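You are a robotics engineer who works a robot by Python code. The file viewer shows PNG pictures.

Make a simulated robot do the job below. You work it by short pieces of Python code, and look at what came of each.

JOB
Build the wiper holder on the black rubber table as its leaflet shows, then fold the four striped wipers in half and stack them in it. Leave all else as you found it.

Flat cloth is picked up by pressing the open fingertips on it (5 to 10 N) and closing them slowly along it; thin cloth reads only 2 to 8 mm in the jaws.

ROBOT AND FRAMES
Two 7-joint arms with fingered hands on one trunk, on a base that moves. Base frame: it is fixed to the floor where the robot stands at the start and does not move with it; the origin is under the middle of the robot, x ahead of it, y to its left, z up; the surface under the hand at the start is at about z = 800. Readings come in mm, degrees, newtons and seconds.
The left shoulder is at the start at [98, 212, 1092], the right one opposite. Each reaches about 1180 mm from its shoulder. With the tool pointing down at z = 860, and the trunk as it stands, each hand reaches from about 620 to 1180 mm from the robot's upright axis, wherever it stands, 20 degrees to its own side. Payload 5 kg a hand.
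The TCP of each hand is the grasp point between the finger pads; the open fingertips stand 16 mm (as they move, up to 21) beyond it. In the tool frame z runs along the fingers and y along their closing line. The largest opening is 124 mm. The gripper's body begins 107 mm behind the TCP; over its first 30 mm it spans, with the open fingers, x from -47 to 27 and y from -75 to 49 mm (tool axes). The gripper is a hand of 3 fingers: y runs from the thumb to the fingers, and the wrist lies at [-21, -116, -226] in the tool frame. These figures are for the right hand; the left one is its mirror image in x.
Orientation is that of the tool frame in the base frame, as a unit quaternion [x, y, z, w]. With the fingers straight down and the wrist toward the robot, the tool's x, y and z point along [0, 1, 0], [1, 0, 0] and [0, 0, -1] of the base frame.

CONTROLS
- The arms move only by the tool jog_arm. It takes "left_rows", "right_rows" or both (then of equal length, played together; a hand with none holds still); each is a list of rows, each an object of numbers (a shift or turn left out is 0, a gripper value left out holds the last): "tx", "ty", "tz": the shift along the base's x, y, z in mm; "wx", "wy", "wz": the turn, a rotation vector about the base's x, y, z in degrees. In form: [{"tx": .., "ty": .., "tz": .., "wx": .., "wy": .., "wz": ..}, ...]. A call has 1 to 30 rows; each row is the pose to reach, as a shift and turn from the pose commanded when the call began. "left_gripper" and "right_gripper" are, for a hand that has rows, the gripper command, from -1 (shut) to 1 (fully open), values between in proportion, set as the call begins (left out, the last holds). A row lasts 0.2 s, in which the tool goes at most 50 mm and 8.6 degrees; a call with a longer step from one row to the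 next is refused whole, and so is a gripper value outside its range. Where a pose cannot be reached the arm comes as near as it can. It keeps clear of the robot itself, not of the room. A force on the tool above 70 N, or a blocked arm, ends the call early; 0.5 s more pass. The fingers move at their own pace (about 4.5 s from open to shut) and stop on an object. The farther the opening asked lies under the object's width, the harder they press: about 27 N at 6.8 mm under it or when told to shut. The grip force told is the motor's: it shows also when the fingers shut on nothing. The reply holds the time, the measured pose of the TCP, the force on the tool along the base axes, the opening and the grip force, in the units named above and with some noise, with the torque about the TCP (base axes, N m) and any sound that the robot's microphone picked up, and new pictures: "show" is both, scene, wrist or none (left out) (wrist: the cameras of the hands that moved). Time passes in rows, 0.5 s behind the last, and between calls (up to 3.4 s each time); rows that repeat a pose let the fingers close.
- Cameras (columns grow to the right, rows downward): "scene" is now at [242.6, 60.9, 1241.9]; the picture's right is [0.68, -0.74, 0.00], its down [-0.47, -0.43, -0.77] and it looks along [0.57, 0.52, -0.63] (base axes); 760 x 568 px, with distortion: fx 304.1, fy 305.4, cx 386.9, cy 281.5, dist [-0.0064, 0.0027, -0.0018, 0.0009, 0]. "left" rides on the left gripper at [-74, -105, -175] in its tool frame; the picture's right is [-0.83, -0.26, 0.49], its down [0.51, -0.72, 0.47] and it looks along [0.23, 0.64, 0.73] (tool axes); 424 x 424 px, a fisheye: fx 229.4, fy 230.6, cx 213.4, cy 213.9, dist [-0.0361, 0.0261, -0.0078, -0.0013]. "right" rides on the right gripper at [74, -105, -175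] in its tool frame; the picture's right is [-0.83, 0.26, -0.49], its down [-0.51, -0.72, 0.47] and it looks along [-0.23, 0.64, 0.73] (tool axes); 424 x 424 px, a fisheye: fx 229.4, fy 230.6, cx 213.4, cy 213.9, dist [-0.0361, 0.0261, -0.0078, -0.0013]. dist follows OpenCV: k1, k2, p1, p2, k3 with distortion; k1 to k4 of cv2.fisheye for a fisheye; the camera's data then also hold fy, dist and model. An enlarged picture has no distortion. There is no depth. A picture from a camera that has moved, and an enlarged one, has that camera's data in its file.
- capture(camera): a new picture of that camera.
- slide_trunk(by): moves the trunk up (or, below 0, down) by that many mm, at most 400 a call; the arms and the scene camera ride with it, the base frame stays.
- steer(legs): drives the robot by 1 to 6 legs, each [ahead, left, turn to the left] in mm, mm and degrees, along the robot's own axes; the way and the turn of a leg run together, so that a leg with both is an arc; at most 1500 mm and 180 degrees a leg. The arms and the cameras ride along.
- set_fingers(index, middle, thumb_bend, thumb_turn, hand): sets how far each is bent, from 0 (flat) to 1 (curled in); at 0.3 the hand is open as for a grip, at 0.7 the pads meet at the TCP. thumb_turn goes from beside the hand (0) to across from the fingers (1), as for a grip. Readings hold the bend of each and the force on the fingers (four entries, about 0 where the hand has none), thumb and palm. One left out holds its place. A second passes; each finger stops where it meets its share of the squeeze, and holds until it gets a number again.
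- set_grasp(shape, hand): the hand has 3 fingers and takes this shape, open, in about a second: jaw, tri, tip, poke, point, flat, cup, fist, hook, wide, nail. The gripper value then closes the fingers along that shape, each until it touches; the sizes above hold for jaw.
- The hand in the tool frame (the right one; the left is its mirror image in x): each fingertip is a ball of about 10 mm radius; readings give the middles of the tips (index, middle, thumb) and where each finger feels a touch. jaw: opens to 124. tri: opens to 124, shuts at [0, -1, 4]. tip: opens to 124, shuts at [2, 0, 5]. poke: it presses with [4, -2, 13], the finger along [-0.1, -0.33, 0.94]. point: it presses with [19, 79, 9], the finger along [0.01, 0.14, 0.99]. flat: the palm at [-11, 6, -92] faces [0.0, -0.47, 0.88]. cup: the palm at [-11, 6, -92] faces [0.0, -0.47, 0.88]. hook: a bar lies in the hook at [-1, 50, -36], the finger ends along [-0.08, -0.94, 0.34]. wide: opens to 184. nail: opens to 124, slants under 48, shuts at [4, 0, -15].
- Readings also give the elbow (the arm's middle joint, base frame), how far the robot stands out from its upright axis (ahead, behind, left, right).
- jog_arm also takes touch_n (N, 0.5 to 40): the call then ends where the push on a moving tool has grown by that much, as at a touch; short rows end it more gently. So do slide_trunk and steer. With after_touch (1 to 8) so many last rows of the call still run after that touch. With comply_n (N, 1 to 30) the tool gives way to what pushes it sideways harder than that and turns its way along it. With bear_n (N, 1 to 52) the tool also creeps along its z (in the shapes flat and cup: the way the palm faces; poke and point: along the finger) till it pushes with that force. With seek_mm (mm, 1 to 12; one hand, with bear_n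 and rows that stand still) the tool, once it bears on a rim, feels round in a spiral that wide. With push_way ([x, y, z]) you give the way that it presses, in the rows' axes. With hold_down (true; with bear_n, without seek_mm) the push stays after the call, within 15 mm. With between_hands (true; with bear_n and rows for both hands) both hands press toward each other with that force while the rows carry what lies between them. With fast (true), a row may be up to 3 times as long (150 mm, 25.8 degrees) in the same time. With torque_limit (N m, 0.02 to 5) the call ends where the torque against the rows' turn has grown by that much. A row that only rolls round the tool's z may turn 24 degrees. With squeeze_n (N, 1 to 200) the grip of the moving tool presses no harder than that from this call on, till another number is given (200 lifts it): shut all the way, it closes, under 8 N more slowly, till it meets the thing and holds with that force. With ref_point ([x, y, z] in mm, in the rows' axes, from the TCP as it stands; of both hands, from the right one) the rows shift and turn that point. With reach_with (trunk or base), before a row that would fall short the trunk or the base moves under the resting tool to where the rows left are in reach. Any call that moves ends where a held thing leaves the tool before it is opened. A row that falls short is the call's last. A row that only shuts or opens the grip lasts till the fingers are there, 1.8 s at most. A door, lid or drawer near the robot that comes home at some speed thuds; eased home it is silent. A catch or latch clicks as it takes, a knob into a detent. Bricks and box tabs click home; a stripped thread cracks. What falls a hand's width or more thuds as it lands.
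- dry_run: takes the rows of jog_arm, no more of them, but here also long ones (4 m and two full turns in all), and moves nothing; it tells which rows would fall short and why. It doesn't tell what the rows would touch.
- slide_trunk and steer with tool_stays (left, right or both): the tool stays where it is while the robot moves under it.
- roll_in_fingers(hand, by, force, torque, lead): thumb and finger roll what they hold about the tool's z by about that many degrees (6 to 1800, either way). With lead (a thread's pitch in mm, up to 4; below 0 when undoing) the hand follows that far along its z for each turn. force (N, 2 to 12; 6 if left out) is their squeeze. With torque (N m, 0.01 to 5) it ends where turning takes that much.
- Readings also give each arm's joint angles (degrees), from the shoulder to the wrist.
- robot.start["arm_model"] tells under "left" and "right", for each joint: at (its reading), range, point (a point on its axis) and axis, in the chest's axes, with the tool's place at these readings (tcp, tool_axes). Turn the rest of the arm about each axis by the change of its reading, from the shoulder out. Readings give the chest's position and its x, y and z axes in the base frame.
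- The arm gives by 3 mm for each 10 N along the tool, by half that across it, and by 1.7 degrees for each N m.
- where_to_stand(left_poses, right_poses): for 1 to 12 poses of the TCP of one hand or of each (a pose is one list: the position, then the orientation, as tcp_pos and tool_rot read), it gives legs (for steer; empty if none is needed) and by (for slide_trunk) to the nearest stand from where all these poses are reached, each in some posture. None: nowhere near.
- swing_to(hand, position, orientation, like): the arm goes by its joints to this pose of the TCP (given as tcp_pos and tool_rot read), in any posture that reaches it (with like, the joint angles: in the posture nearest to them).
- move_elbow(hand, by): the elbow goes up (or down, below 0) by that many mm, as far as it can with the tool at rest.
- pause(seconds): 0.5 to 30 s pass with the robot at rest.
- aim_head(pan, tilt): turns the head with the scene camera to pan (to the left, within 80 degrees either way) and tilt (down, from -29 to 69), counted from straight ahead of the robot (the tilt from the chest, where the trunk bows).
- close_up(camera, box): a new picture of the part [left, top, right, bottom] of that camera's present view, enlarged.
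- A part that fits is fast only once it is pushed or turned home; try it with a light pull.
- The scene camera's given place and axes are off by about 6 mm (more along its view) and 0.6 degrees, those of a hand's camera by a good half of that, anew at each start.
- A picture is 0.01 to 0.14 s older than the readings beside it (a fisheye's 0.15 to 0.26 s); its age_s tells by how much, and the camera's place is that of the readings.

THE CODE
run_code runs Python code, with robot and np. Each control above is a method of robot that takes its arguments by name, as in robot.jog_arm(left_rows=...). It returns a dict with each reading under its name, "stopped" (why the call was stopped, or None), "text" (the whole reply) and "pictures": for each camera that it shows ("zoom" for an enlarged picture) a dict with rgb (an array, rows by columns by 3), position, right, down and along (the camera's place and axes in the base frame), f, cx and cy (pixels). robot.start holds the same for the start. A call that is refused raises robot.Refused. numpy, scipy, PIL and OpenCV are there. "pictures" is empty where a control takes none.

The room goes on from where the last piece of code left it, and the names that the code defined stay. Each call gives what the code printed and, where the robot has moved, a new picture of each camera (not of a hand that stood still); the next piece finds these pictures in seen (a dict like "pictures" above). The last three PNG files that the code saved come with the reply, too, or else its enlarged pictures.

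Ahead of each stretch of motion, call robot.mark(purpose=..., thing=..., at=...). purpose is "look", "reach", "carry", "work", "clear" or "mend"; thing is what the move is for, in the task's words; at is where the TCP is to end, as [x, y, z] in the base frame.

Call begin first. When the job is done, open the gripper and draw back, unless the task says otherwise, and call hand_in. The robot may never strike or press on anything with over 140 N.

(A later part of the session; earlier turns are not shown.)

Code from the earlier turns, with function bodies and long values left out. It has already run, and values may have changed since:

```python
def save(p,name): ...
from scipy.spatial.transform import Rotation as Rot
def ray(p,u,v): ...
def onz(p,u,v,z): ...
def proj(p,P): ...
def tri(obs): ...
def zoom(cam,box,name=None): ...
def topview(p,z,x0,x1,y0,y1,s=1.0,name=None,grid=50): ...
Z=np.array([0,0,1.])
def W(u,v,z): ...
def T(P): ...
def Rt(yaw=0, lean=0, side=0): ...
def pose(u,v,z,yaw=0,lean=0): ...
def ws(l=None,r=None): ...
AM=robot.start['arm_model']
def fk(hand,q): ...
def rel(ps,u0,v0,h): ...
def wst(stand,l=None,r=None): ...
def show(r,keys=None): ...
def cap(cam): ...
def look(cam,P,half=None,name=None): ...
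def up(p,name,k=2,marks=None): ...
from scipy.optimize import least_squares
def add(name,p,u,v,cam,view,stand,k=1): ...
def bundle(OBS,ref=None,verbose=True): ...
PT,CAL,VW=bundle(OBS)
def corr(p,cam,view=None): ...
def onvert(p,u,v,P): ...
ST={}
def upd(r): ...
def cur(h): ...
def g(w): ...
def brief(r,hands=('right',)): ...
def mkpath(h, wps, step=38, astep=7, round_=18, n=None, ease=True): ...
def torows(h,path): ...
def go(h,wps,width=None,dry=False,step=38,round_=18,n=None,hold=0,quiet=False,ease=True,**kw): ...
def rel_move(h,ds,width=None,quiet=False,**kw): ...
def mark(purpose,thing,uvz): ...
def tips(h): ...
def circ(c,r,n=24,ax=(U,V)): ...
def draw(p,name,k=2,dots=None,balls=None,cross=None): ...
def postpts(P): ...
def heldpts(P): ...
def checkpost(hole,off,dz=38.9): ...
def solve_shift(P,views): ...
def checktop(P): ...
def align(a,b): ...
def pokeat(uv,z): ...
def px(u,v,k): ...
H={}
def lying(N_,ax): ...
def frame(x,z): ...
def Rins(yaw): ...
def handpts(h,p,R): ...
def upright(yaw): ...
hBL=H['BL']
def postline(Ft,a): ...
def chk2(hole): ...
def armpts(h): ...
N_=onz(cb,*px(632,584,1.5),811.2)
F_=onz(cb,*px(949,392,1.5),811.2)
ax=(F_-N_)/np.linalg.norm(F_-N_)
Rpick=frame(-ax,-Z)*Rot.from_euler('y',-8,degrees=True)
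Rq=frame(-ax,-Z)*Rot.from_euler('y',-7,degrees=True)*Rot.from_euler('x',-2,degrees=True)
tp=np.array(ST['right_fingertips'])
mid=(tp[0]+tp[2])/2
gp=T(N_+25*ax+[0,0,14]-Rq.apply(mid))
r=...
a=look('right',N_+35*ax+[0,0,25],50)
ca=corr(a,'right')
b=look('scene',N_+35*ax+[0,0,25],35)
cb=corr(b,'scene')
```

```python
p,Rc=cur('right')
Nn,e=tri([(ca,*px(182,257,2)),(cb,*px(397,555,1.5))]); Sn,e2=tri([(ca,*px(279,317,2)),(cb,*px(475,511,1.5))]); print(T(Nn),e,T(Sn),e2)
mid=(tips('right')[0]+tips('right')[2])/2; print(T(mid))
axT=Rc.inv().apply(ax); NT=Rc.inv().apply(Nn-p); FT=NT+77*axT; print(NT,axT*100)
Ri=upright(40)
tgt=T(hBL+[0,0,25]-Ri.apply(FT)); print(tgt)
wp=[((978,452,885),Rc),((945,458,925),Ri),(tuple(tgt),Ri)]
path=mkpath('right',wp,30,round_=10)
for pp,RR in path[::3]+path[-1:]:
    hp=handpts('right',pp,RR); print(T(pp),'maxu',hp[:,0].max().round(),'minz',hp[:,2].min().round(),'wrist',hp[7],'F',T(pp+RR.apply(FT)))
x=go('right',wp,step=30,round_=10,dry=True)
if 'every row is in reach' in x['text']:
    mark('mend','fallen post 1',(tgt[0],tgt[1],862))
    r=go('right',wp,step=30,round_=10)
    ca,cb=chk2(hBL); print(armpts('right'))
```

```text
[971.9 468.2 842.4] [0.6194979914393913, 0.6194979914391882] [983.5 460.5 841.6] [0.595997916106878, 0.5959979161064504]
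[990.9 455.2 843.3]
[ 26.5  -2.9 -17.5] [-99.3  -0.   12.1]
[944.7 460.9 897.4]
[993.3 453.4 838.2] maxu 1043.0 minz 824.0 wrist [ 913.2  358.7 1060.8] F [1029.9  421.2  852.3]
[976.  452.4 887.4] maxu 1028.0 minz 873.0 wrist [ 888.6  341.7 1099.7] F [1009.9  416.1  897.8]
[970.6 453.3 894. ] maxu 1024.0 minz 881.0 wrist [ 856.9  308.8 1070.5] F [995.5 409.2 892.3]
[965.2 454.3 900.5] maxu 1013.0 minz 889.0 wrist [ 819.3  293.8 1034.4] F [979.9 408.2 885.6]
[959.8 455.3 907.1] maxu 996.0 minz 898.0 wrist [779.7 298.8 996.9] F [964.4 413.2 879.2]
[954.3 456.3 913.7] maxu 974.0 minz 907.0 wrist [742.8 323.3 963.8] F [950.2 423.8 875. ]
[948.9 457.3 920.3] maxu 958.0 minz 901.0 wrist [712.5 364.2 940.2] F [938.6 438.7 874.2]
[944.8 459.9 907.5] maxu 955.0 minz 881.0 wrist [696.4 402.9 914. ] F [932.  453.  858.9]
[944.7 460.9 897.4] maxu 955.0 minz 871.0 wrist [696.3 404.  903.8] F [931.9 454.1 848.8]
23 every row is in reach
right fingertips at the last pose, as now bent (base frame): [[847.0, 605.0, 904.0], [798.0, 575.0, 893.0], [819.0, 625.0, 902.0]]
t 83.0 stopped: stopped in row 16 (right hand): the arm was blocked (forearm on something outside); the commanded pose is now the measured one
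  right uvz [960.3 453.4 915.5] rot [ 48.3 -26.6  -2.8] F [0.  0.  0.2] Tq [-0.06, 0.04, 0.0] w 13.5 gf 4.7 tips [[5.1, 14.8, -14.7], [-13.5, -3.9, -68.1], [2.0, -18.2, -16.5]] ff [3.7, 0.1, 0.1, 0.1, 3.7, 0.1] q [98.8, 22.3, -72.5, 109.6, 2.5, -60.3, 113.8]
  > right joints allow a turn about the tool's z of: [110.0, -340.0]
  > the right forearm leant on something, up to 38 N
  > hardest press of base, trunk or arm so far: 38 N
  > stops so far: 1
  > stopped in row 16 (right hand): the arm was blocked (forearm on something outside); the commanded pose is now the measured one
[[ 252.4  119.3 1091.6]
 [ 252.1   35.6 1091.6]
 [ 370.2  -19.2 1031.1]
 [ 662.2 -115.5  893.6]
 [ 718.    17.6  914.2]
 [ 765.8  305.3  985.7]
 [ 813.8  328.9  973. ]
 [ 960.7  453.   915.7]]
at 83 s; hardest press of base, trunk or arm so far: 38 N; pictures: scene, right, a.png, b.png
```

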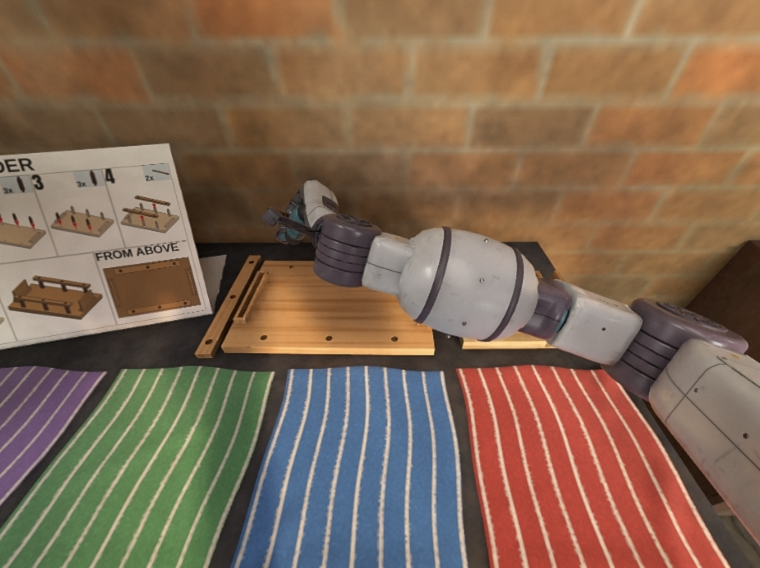

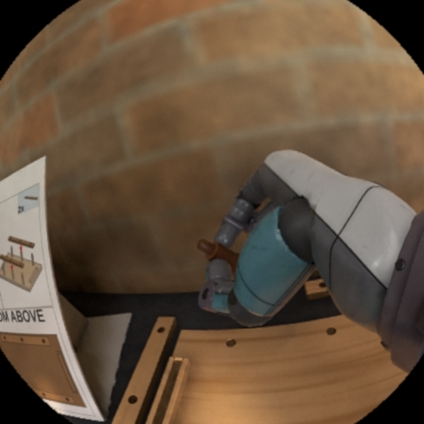

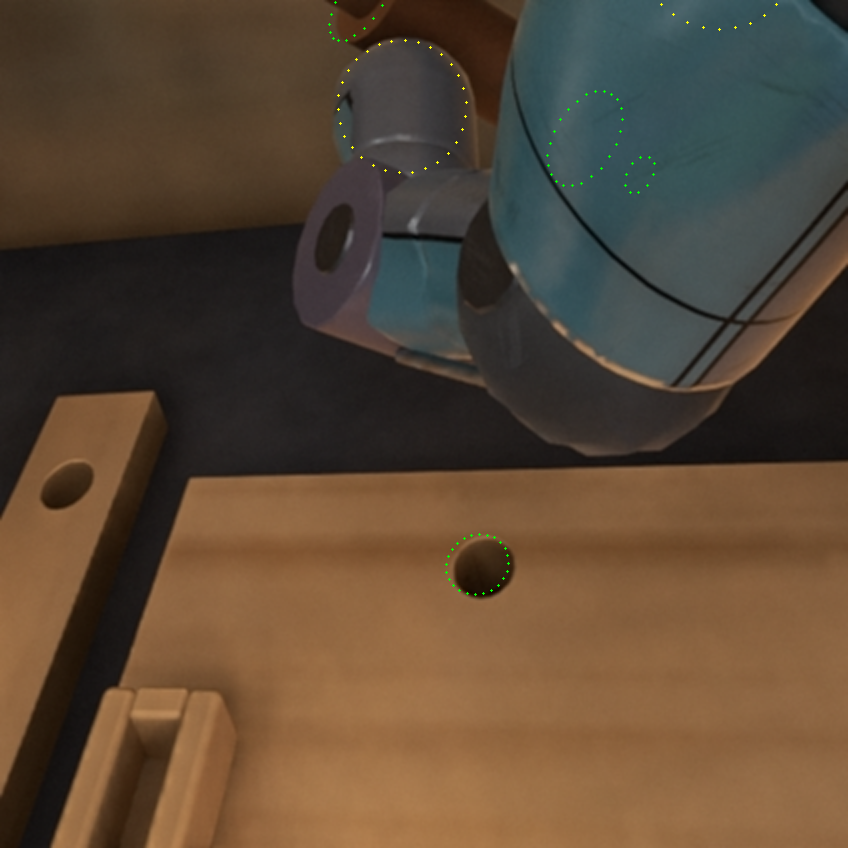

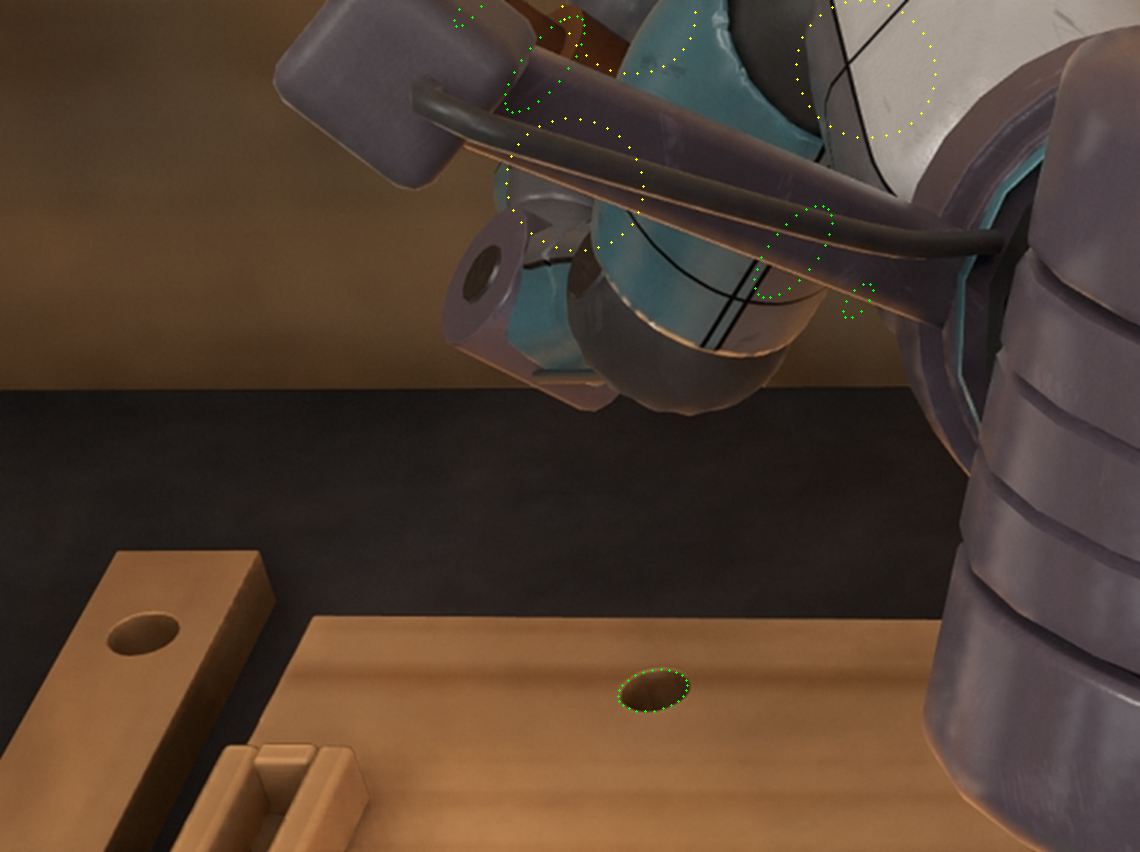

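```python
def chest(): return np.array(ST['chest axes']).T,np.array(ST['chest position'])
def ik(h,P,R,q0,elbow_z=None,ch=None):
    C,o=ch or chest(); Pc=C.T@(P-o); Rc_=C.T@R.as_matrix(); rg=np.array(AM[h]['range'])
    def f(q):
        p,Rm,pts=fk(h,q); e=[(p-Pc),Rot.from_matrix(Rm@Rc_.T).as_rotvec(degrees=True)*3,(q-q0)*0.002]
        if elbow_z is not None: e.append([((o+C@pts[3])[2]-elbow_z)*0.05])
        return np.concatenate(e)
    s=least_squares(f,np.clip(q0,rg[:,0]+.01,rg[:,1]-.01),bounds=(rg[:,0],rg[:,1]))
    p,Rm,pts=fk(h,s.x); return s.x,np.linalg.norm(s.fun[:6]),np.array([T(o+C@x) for x in pts])
p,Rc=cur('right'); q=np.array(ST['right_joint angles'])
for name,(P,R) in dict(now=(p,Rc),ins=(W(944.7,460.9,865),Ri),ins20=(W(944.7,460.9,865),upright(20)),ins60=(W(944.7,460.9,865),upright(60))).items():
    print(name); q0=q.copy()
    for ez in (900,1000,1100,1200,1300):
        q0,e,pts=ik('right',P,R,q0,ez); print('  ',ez,q0,round(e,1),'elbow',pts[3],'wrist',pts[5])
```

```text
now
   900 [ 99.7  22.6 -73.6 109.6   2.5 -60.2 115.1] 0.0 elbow [ 664.5 -117.5  900. ] wrist [765.6 305.4 985.2]
   1000 [114.2  24.5 -90.  109.6   3.2 -59.4 131.7] 0.0 elbow [ 692.5 -131.4 1000. ] wrist [765.6 305.4 985.2]
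   1100 [ 128.2   22.7 -105.8  109.6    3.7  -58.6  147.9] 0.0 elbow [ 706.4 -118.5 1100. ] wrist [765.6 305.4 985.2]
   1200 [ 141.6   17.1 -121.3  109.6    3.8  -57.6  165.4] 0.0 elbow [ 705.6  -77.5 1200. ] wrist [765.6 305.4 985.2]
   1300 [ 146.3   14.1 -126.8  109.6    4.   -57.2  172. ] 0.5 elbow [ 700.8  -54.6 1235.6] wrist [765.6 305.6 985.9]
ins
   900 [ 96.7  12.9 -87.  104.9 -22.8 -87.7 172. ] 0.3 elbow [666.9 -37.9 861.8] wrist [696.9 404.1 871.4]
   1000 [ 97.   13.  -87.3 105.  -22.4 -87.9 172. ] 1.0 elbow [668. -38. 864.] wrist [696.9 404.  872.2]
   1100 [ 97.3  13.  -87.5 105.  -22.  -88.  172. ] 1.8 elbow [669.2 -38.2 866.3] wrist [697.  403.9 873.1]
   1200 [ 97.7  13.  -87.8 105.1 -21.7 -88.2 172. ] 2.5 elbow [670.4 -38.4 868.5] wrist [697.1 403.8 874. ]
   1300 [ 98.   13.  -88.  105.1 -21.3 -88.3 172. ] 3.2 elbow [671.5 -38.6 870.7] wrist [697.1 403.8 874.8]
ins20
   900 [  95.2    2.3  -85.9   95.6  -26.2 -108.2  172. ] 0.3 elbow [666.   50.6 849.3] wrist [692.4 492.3 871.3]
   1000 [  95.5    2.4  -86.1   95.7  -25.9 -108.3  172. ] 1.0 elbow [667.   50.4 851. ] wrist [692.4 492.3 871.9]
   1100 [  95.7    2.4  -86.3   95.7  -25.5 -108.4  172. ] 1.6 elbow [667.9  50.3 852.7] wrist [692.4 492.2 872.5]
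   1200 [  96.     2.4  -86.4   95.7  -25.2 -108.5  172. ] 2.3 elbow [668.9  50.2 854.4] wrist [692.5 492.2 873.1]
   1300 [  96.2    2.4  -86.6   95.8  -24.9 -108.7  172. ] 2.9 elbow [669.9  50.  856.1] wrist [692.5 492.2 873.6]
ins60
   900 [ 98.3  22.3 -86.8 107.9 -19.8 -61.9 172. ] 0.2 elbow [ 657.  -113.9  882.1] wrist [731.3 322.8 871.3]
   1000 [ 98.7  22.3 -87.1 107.9 -19.4 -62.1 172. ] 1.0 elbow [ 658.4 -114.2  884.9] wrist [731.4 322.7 872.5]
   1100 [ 99.2  22.4 -87.4 108.  -19.  -62.2 172. ] 1.8 elbow [ 659.7 -114.4  887.8] wrist [731.5 322.6 873.6]
   1200 [ 99.6  22.4 -87.8 108.  -18.6 -62.3 172. ] 2.6 elbow [ 661.  -114.7  890.6] wrist [731.6 322.5 874.8]
   1300 [100.   22.4 -88.1 108.1 -18.2 -62.5 172. ] 3.5 elbow [ 662.3 -114.9  893.4] wrist [731.7 322.4 876. ]
at 83 s; hardest press of base, trunk or arm so far: 38 N; pictures: none, as the robot has not moved
```

```python
mark('mend','fallen post 1',T(p))
r=upd(robot.move_elbow(hand='right',by=200)); brief(r); print(armpts('right')[3])
s_rack2=look('scene',W(800,25,840),72,'a.png')
rng=np.random.default_rng(0); rg=np.array(AM['right']['range'])
for yaw in (0,20,40,60,80):
    sols=[]
    for i in range(12):
        q0=np.array([130,15,-100,100,rng.uniform(-160,160),rng.uniform(-100,100),rng.uniform(-160,160)])
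        qq,e,pts=ik('right',W(944.7,460.9,865),upright(yaw),q0,1120)
        if e<2 and pts[3][2]>1000 and not any(np.abs(qq-s).max()<5 for s in sols): sols.append(qq); print(yaw,qq,round(e,1),pts[3],pts[5])
```

```text
t 84.9 stopped: None
  right uvz [960.6 453.1 915.7] rot [ 48.3 -26.8  -2.7] F [0.2 0.3 0. ] Tq [-0.04, 0.02, -0.02] w 13.5 gf 5.1 tips [[5.1, 14.8, -14.7], [-13.5, -3.9, -68.1], [2.0, -18.2, -16.5]] ff [3.7, 0.1, 0.0, 0.0, 3.8, 0.1] q [125.6, 23.3, -102.9, 109.6, 3.4, -58.8, 144.7]
  > hardest press of base, trunk or arm so far: 38 N
  > stops so far: 1
[ 705.1 -123.1 1081.3]
0 [ 134.7  -19.9 -128.4   80.8   48.9 -115.  -136.8] 0.1 [ 691.2  223.6 1137.3] [718.4 576.7 871. ]
0 [ 134.7  -19.9 -128.4   80.8 -131.1  115.    43.2] 0.1 [ 691.2  223.6 1137.4] [718.3 576.7 871. ]
20 [ 131.8   -7.6 -123.5   95.6 -155.7  108.9   35.3] 0.0 [ 722.4  127.  1120.1] [692.4 492.2 871.1]
20 [ 131.8   -7.6 -123.5   95.6   24.3 -108.9 -144.7] 0.0 [ 722.4  127.  1120. ] [692.4 492.3 871. ]
40 [ 141.1   -4.8 -134.2  104.9 -164.    91.2   43.4] 0.5 [ 716.9  100.1 1192.2] [696.7 404.8 871.2]
60 [ 131.8   12.8 -125.1  107.8  -10.8  -71.8 -150.3] 0.0 [ 724.7  -43.7 1120. ] [731.3 322.7 871. ]
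80 [ 132.    19.7 -125.8  104.   -30.8  -46.9 -141.3] 0.0 [ 711.8  -99.7 1120. ] [791.4 258.  871. ]
80 [ 132.    19.7 -125.8  104.   149.2   46.9   38.7] 0.0 [ 711.8  -99.7 1120. ] [791.4 258.  871.1]
at 85 s; hardest press of base, trunk or arm so far: 38 N; pictures: scene, a.png
```

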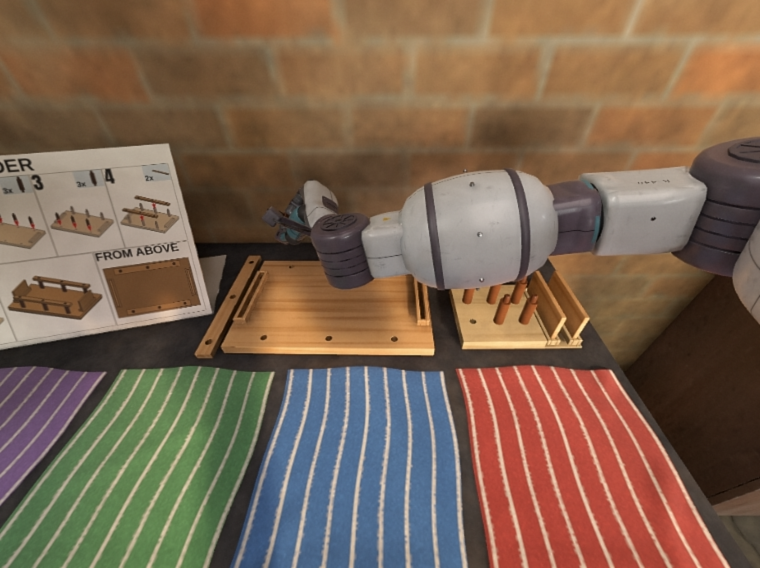

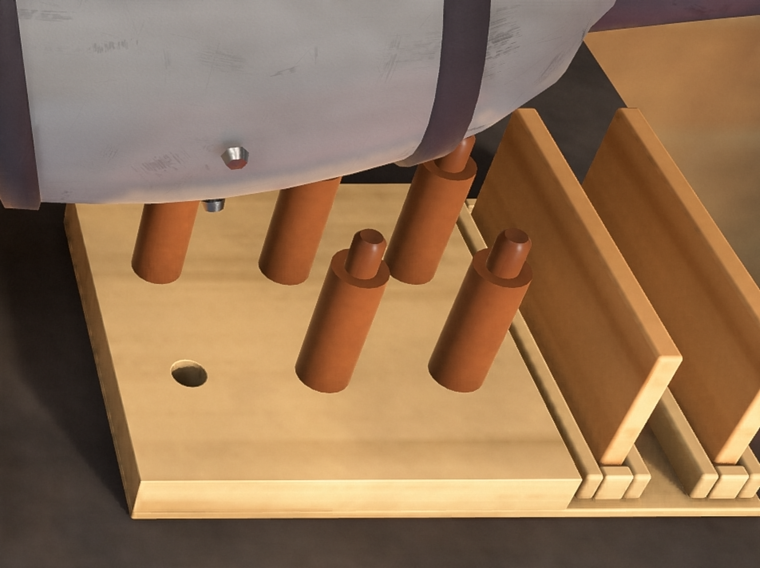

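```python
from scipy.optimize import minimize
C,o=chest()
def arm_tab(h,q):
    p,Rm,pts=fk(h,q); return o+C@p,Rot.from_matrix(C@Rm),np.array([T(o+C@x) for x in pts])
qn=np.array(ST['right_joint angles'])
def best(hole,ez,wz,delta=0):
    a=Rot.from_euler('y',delta,degrees=True).apply(axT); pin=NT+24*axT; Ft=pin+53*a
    def cost(q):
        P,R,pts=arm_tab('right',q); return (1+R.apply(a)[2])*100+1e-6*np.sum((q-qn)**2)
    def eq(q):
        P,R,pts=arm_tab('right',q); return (P+R.apply(Ft)-(hole-[0,0,11]))/100
    def ine(q):
        P,R,pts=arm_tab('right',q); return np.array([pts[3][2]-ez,pts[5][2]-wz])/100
    s=minimize(cost,qn,method='SLSQP',bounds=[(l+6,h-6) for l,h in rg],constraints=[dict(type='eq',fun=eq),dict(type='ineq',fun=ine)],options=dict(maxiter=400,ftol=1e-9))
    P,R,pts=arm_tab('right',s.x); print(delta,'tilt',round(np.degrees(np.arccos(-R.apply(a)[2])),1),'q',s.x,'elbow',pts[3],'wrist',pts[5],'z',T(R.apply([0,0,100])))
    return s.x,R
print(T(Rc.apply(axT))*100)
for d in (0,20,35,50): best(hBL,1000,890,d)
best(H['FR'],1000,890);best(PT['pFL']-[0,0,63],1000,890);
```

```text
[ 18.8 -57.9 -79.3]
0 tilt 5.5 q [114.6  27.  -98.7  90.7  14.5   6.1 148.8] elbow [ 684.5 -151.7 1000. ] wrist [893.5 223.2 890. ] z [-31.9  92.6 -20.4]
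20 tilt 0.0 q [115.8  24.4 -97.5 108.9   7.9 -54.3 157.4] elbow [ 694.6 -130.8 1008.4] wrist [761.4 301.8 939.9] z [ 28.5  84.5 -45.3]
35 tilt 0.0 q [ 125.3   20.8 -102.   107.5   26.5  -59.7  146. ] elbow [ 711.5 -103.2 1079.1] wrist [769.4 326.7 988.8] z [ 24.   70.4 -66.8]
50 tilt 0.0 q [ 134.1   15.9 -106.9  103.7   43.9  -62.1  134. ] elbow [ 718.2  -64.4 1148.3] wrist [ 784.9  357.1 1029.3] z [ 15.7  52.2 -83.8]
0 tilt 5.5 q [105.8  61.7 -95.  125.    2.7   4.5 150.1] elbow [ 492.6 -369.7 1000.2] wrist [697.6   7.3 890. ] z [-30.   93.2 -20.4]
0 tilt 5.7 q [101.1  74.5 -89.3 120.8   3.1  13.1 150.8] elbow [ 398.7 -416.5 1024. ] wrist [ 702.  -122.7  890. ] z [-15.2  96.6 -20.7]
at 85 s; hardest press of base, trunk or arm so far: 38 N; pictures: none, as the robot has not moved
```

```python
qb,Rb=best(hBL,1035,930,22)
p,Rc=cur('right'); print('turn',np.degrees((Rb*Rc.inv()).magnitude()), 'post dir',T(Rb.apply(axT))*100)
tgt=T(hBL+[0,0,10]-Rb.apply(FT)); print(tgt)
mark('mend','fallen post 1',tgt)
r=go('right',[((tgt[0],tgt[1],tgt[2]+15),Rb)],n=5); print(armpts('right')[[3,5]])
ca,cb=chk2(hBL)
```

```text
22 tilt 0.0 q [ 119.5   23.8 -100.8  108.7   10.5  -53.7  158.3] elbow [ 700.2 -127.  1035. ] wrist [763.9 302.6 946.8] z [ 27.1  83.2 -48.4]
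turn 24.123272676973386 post dir [-11.6 -35.6 -92.7]
[944.4 483.  873.5]
t 86.6 stopped: None
  right uvz [944.4 482.8 888.3] rot [ 60.3  -9.6 -16.2] F [ 0.2 -0.   0.3] Tq [-0.07, 0.04, 0.03] w 12.9 gf 4.8 tips [[6.9, 13.8, -14.8], [-13.0, -3.1, -69.1], [3.1, -19.0, -15.8]] ff [3.9, 0.0, 0.0, 0.0, 3.9, 0.0] q [115.7, 22.4, -92.3, 107.5, 14.9, -56.0, 149.0]
  > right joints allow a turn about the tool's z of: [100.0, -70.0]
  > hardest press of base, trunk or arm so far: 38 N
  > stops so far: 1
[[ 700.3 -115.1 1009.5]
 [ 770.7  321.3  979.5]]
at 87 s; hardest press of base, trunk or arm so far: 38 N; pictures: scene, right, a.png, b.png
```

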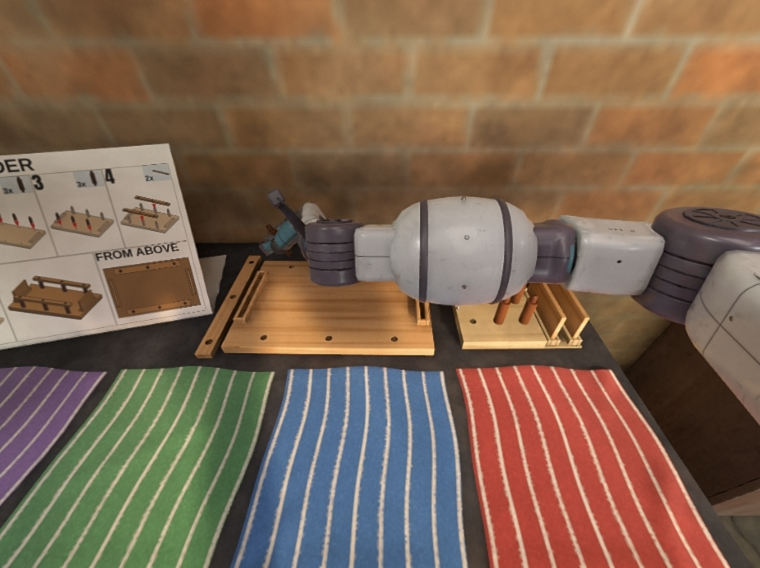

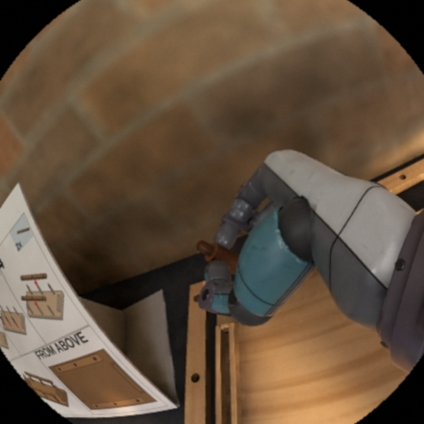

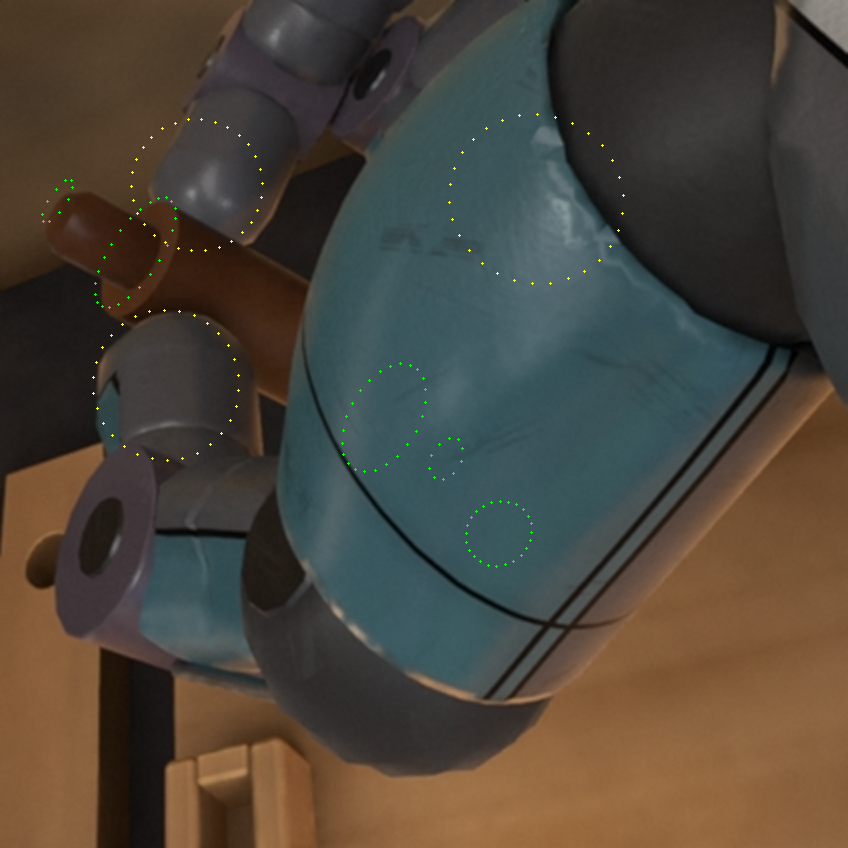

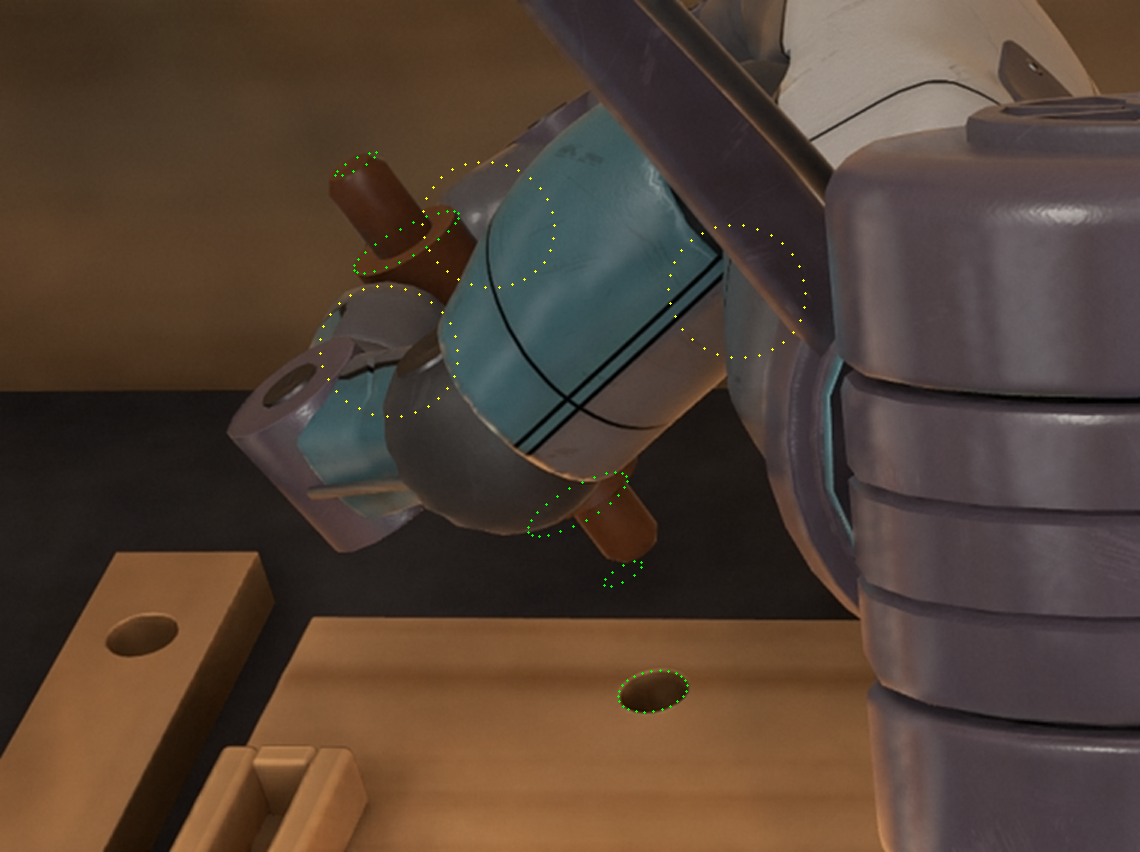

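```python
p,R=cur('right'); Ft=p+R.apply(FT); pl=np.r_[postline(Ft,-R.apply(axT)),circ(hBL,5.7)]
l=look('left',hBL+[0,0,45],30); cl=corr(l,'left'); draw(cl,'c.png',2.5,pl,tips('right'));
```

```text
at 87 s; hardest press of base, trunk or arm so far: 38 N; pictures: c.png
```

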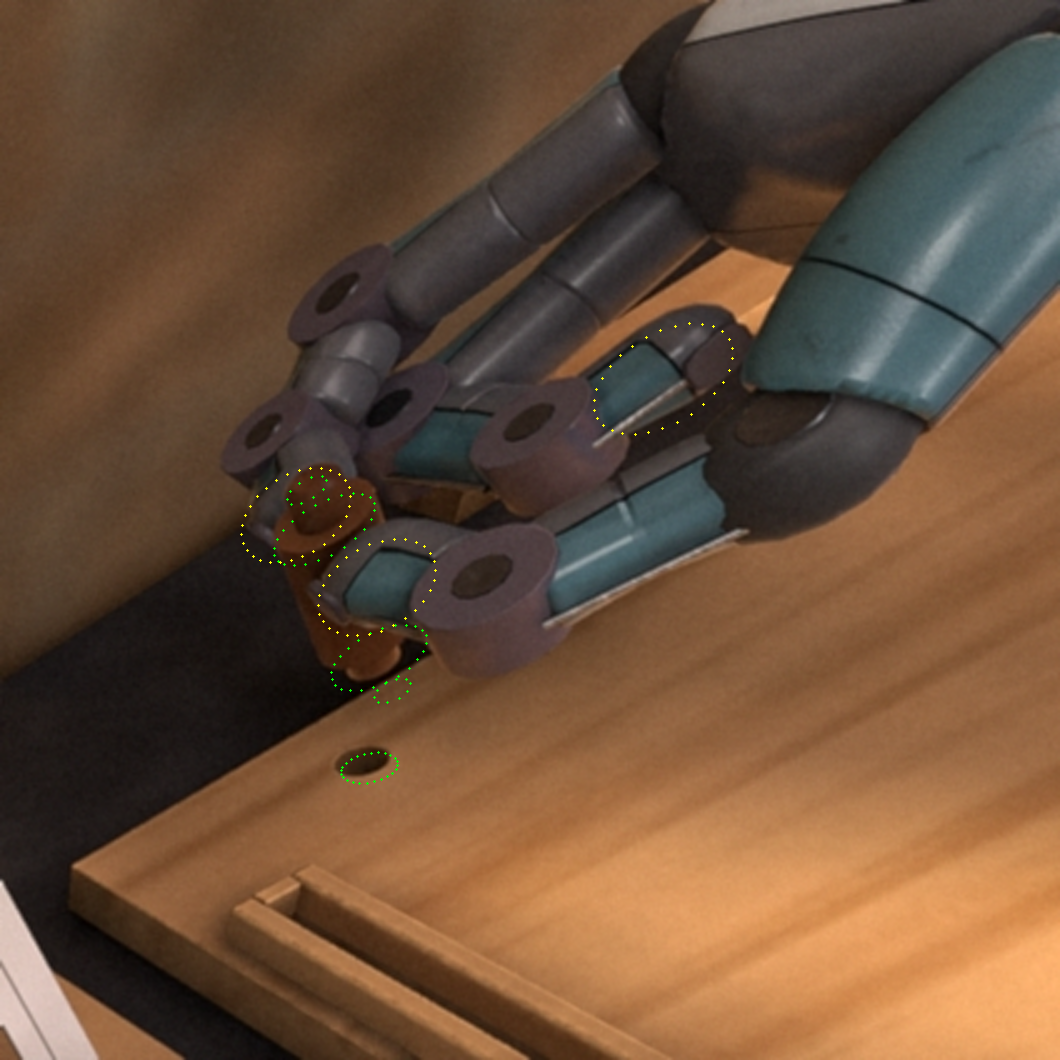

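```python
d,e=solve_shift(Ft,[(cl,2.5,(-9,-18)),(cb,1.5,(13,-25))]); print(d,e)
Nt=p+R.apply(NT)
d2,e2=solve_shift(Nt,[(cl,2.5,(8,-2)),(cb,1.5,(-4,6)),(ca,2,(0,14))]); print(d2,e2)
F2=Ft+W(*d); N2=Nt+W(*d2); a2=(F2-N2); print(np.linalg.norm(a2),T(a2/np.linalg.norm(a2))*100,T(F2),T(hBL))
a2/=np.linalg.norm(a2)
draw(cl,'c.png',2.5,postline(F2,-a2));draw(cb,'b.png',1.5,postline(F2,-a2));
```

```text
[ 4.7 -1.5  1.9] [ 0.1  0.3  0.1 -0.2]
[-2.4 -0.2  0.3] [ 0.3  0.5 -0.   0.1 -0.1 -0.4]
75.52972810005551 [ -2.4 -38.4 -92.3] [936.6 452.2 850.6] [931.9 454.1 823.8]
at 87 s; hardest press of base, trunk or arm so far: 38 N; pictures: c.png, b.png
```

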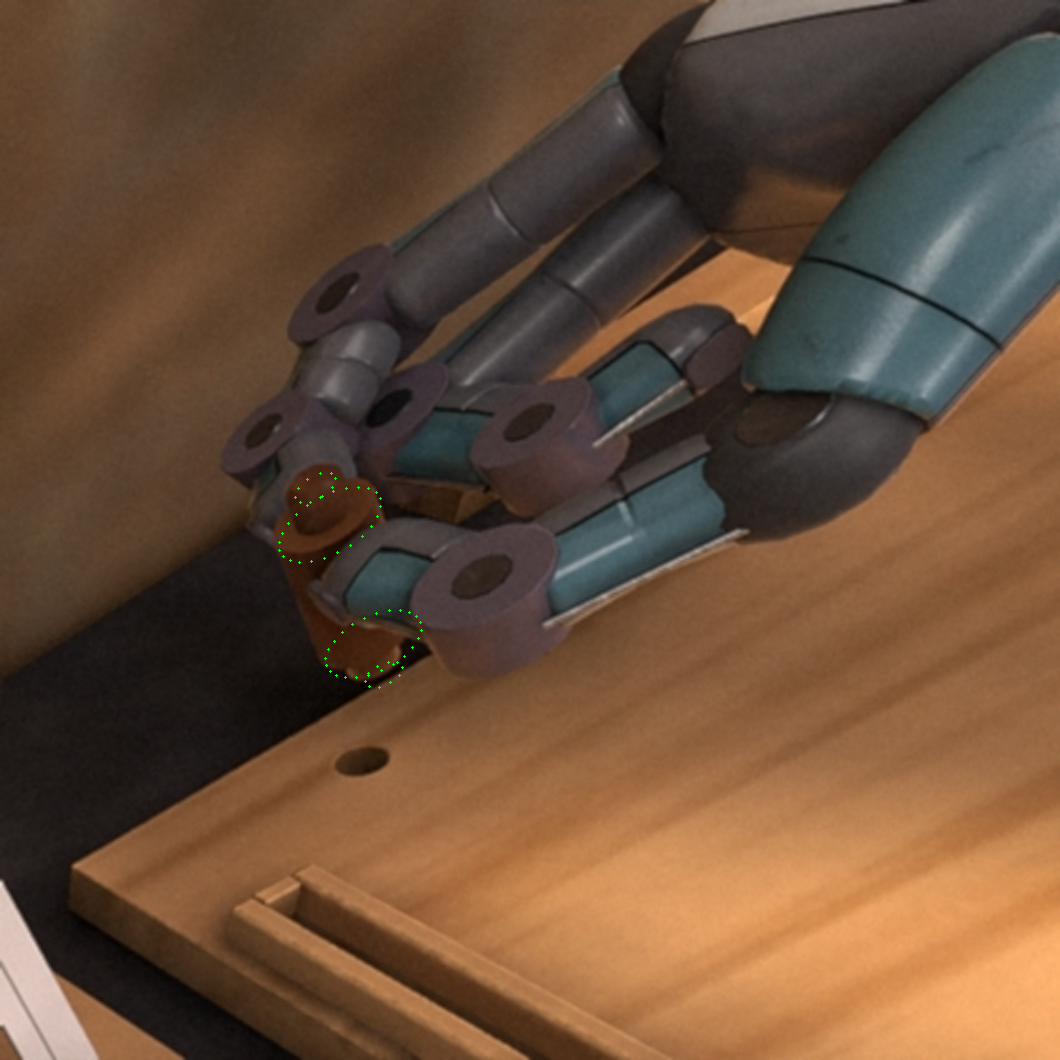

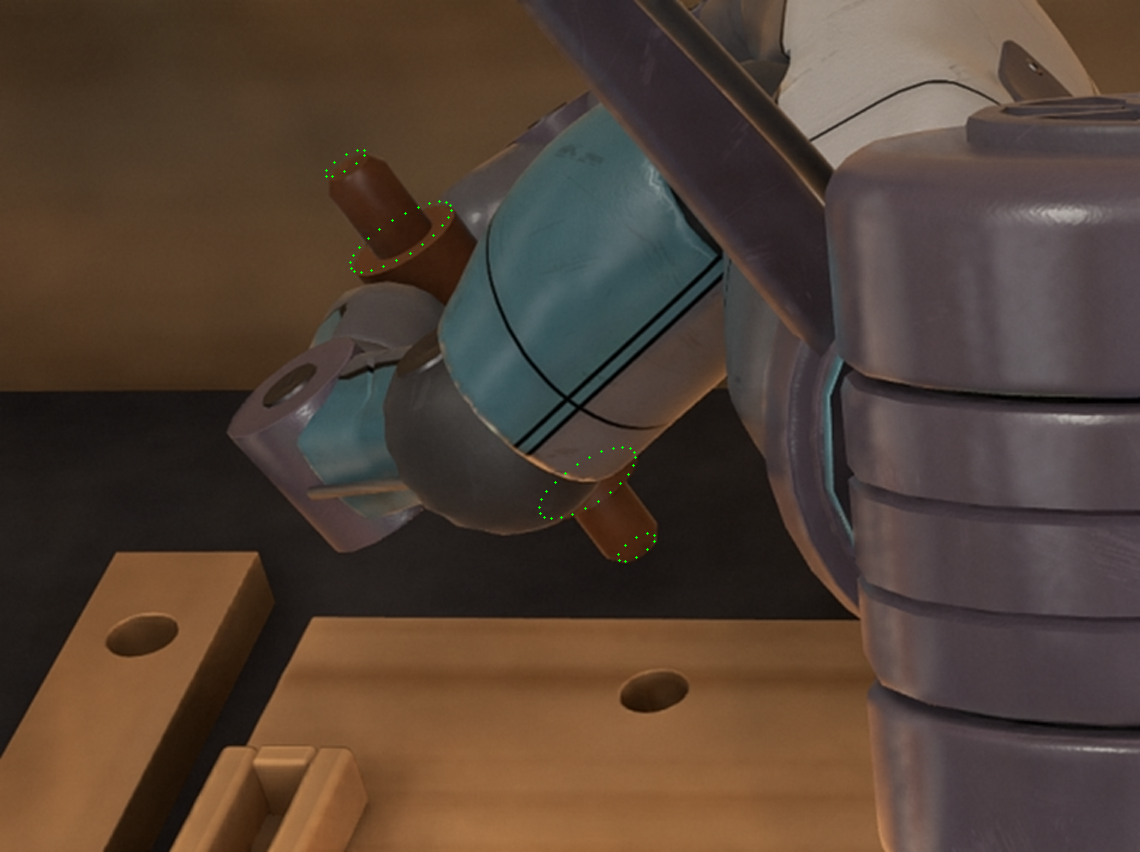

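```python
axT=R.inv().apply(a2); FT=R.inv().apply(F2-p); NT=FT-76*axT
r=upd(robot.move_elbow(hand='right',by=60))
tgt=T(hBL+W(0,0.5,3.5)-R.apply(FT))
r=go('right',[(tuple(tgt),R)],n=4); print(armpts('right')[[3,5]])
def chk3(hole):
    p,R=cur('right'); Ft=p+R.apply(FT); pl=np.r_[postline(Ft,-R.apply(axT)),circ(hole,5.7)]
    a=look('left',hole+[0,0,25],22); cl=corr(a,'left'); draw(cl,'a.png',2,pl)
    b=look('scene',hole+[0,0,25],35); cb=corr(b,'scene'); draw(cb,'b.png',1.5,pl); print(T(Ft)); return cl,cb
cl,cb=chk3(hBL)
```

```text
t 89.0 stopped: None
  right uvz [939.6 485.5 865.3] rot [ 60.4  -9.6 -16.1] F [-0.1 -0.1  0.4] Tq [-0.07, 0.04, 0.02] w 13.5 gf 4.9 tips [[5.4, 14.8, -15.2], [-13.0, -3.1, -69.1], [2.5, -18.9, -17.3]] ff [4.1, 0.1, 0.0, 0.0, 4.0, 0.0] q [116.0, 21.9, -95.5, 107.3, 12.0, -55.5, 152.7]
  > right joints allow a turn about the tool's z of: [110.0, -70.0]
  > hardest press of base, trunk or arm so far: 38 N
  > stops so far: 1
[[ 701.8 -111.3 1009.2]
 [ 765.3  324.   956.2]]
[931.9 455.  827.6]
at 89 s; hardest press of base, trunk or arm so far: 38 N; pictures: scene, right, a.png, b.png
```

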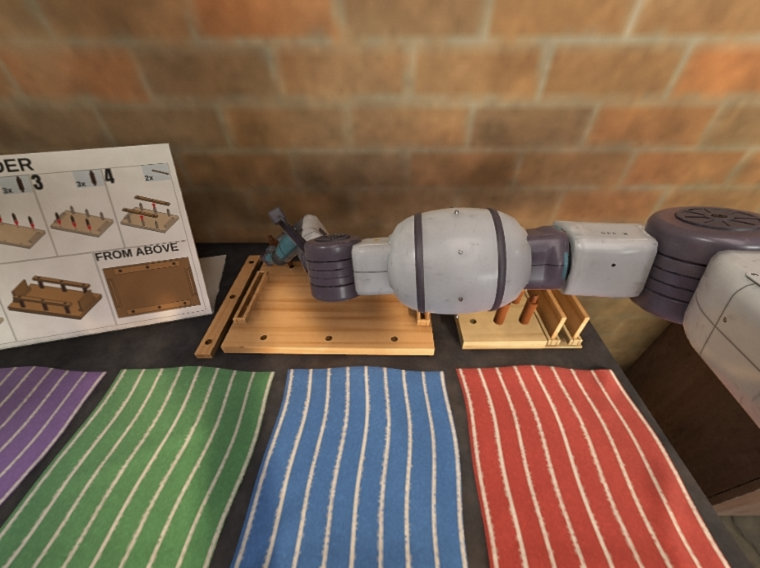

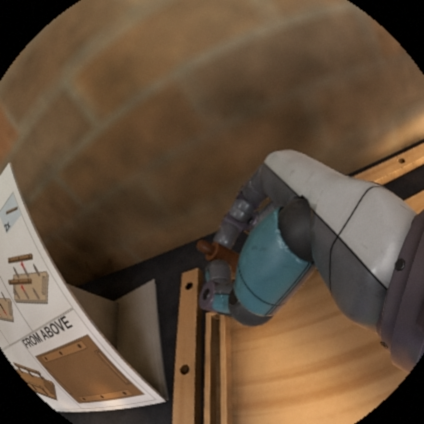

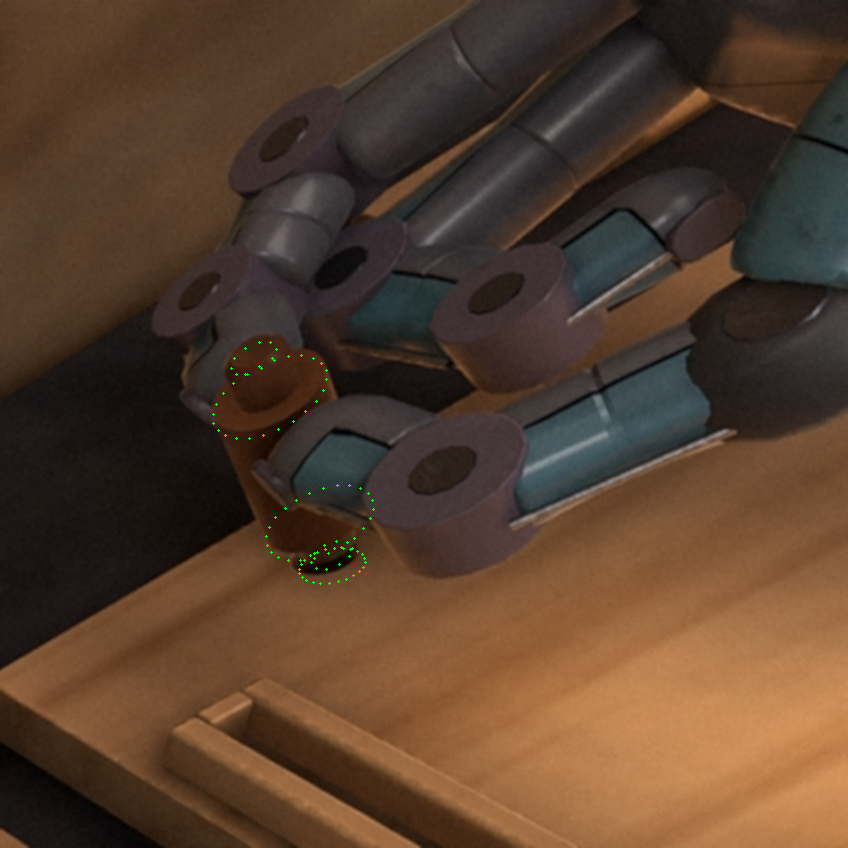

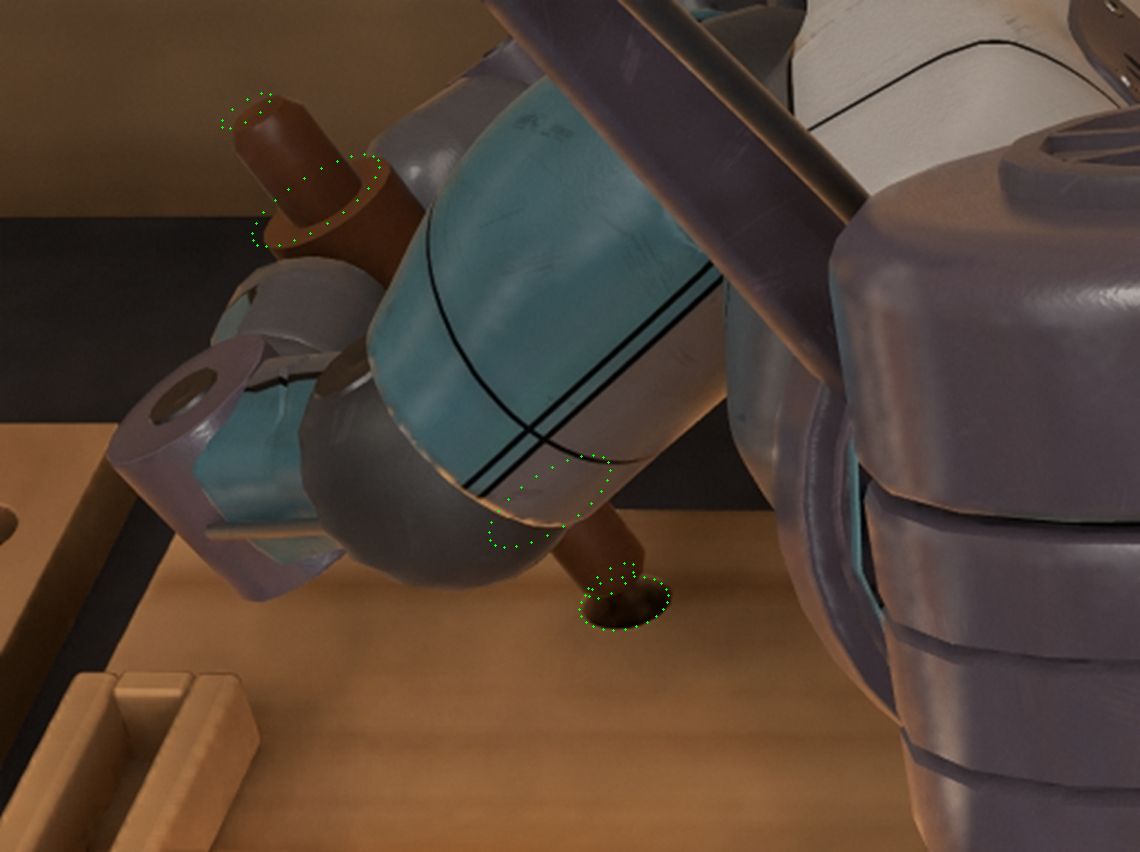

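```python
r=rel_move('right',[(0,0,-4),(0,-1.5,-7.5),(-0.3,-6,-7.3),(-0.6,-10,-7.8)],touch_n=4); print(armpts('right')[[3,5]])
cl,cb=chk3(hBL)
```

```text
t 90.2 stopped: None
  right uvz [938.5 475.7 857.4] rot [ 60.4  -9.7 -16.1] F [-0.1  0.6  0.1] Tq [-0.03, 0.0, -0.04] w 13.5 gf 5.7 tips [[5.4, 14.8, -15.2], [-13.0, -3.1, -69.1], [2.5, -18.9, -17.3]] ff [3.9, 0.0, 0.0, 0.1, 4.1, 0.0] q [112.3, 23.2, -92.2, 107.9, 11.1, -55.6, 149.3]
  > right joints allow a turn about the tool's z of: [110.0, -70.0]
  > hardest press of base, trunk or arm so far: 38 N
  > stops so far: 1
[[ 692.6 -121.6  982.3]
 [ 764.1  314.4  948.2]]
[930.8 445.2 819.6]
at 90 s; hardest press of base, trunk or arm so far: 38 N; pictures: scene, right, a.png, b.png
```

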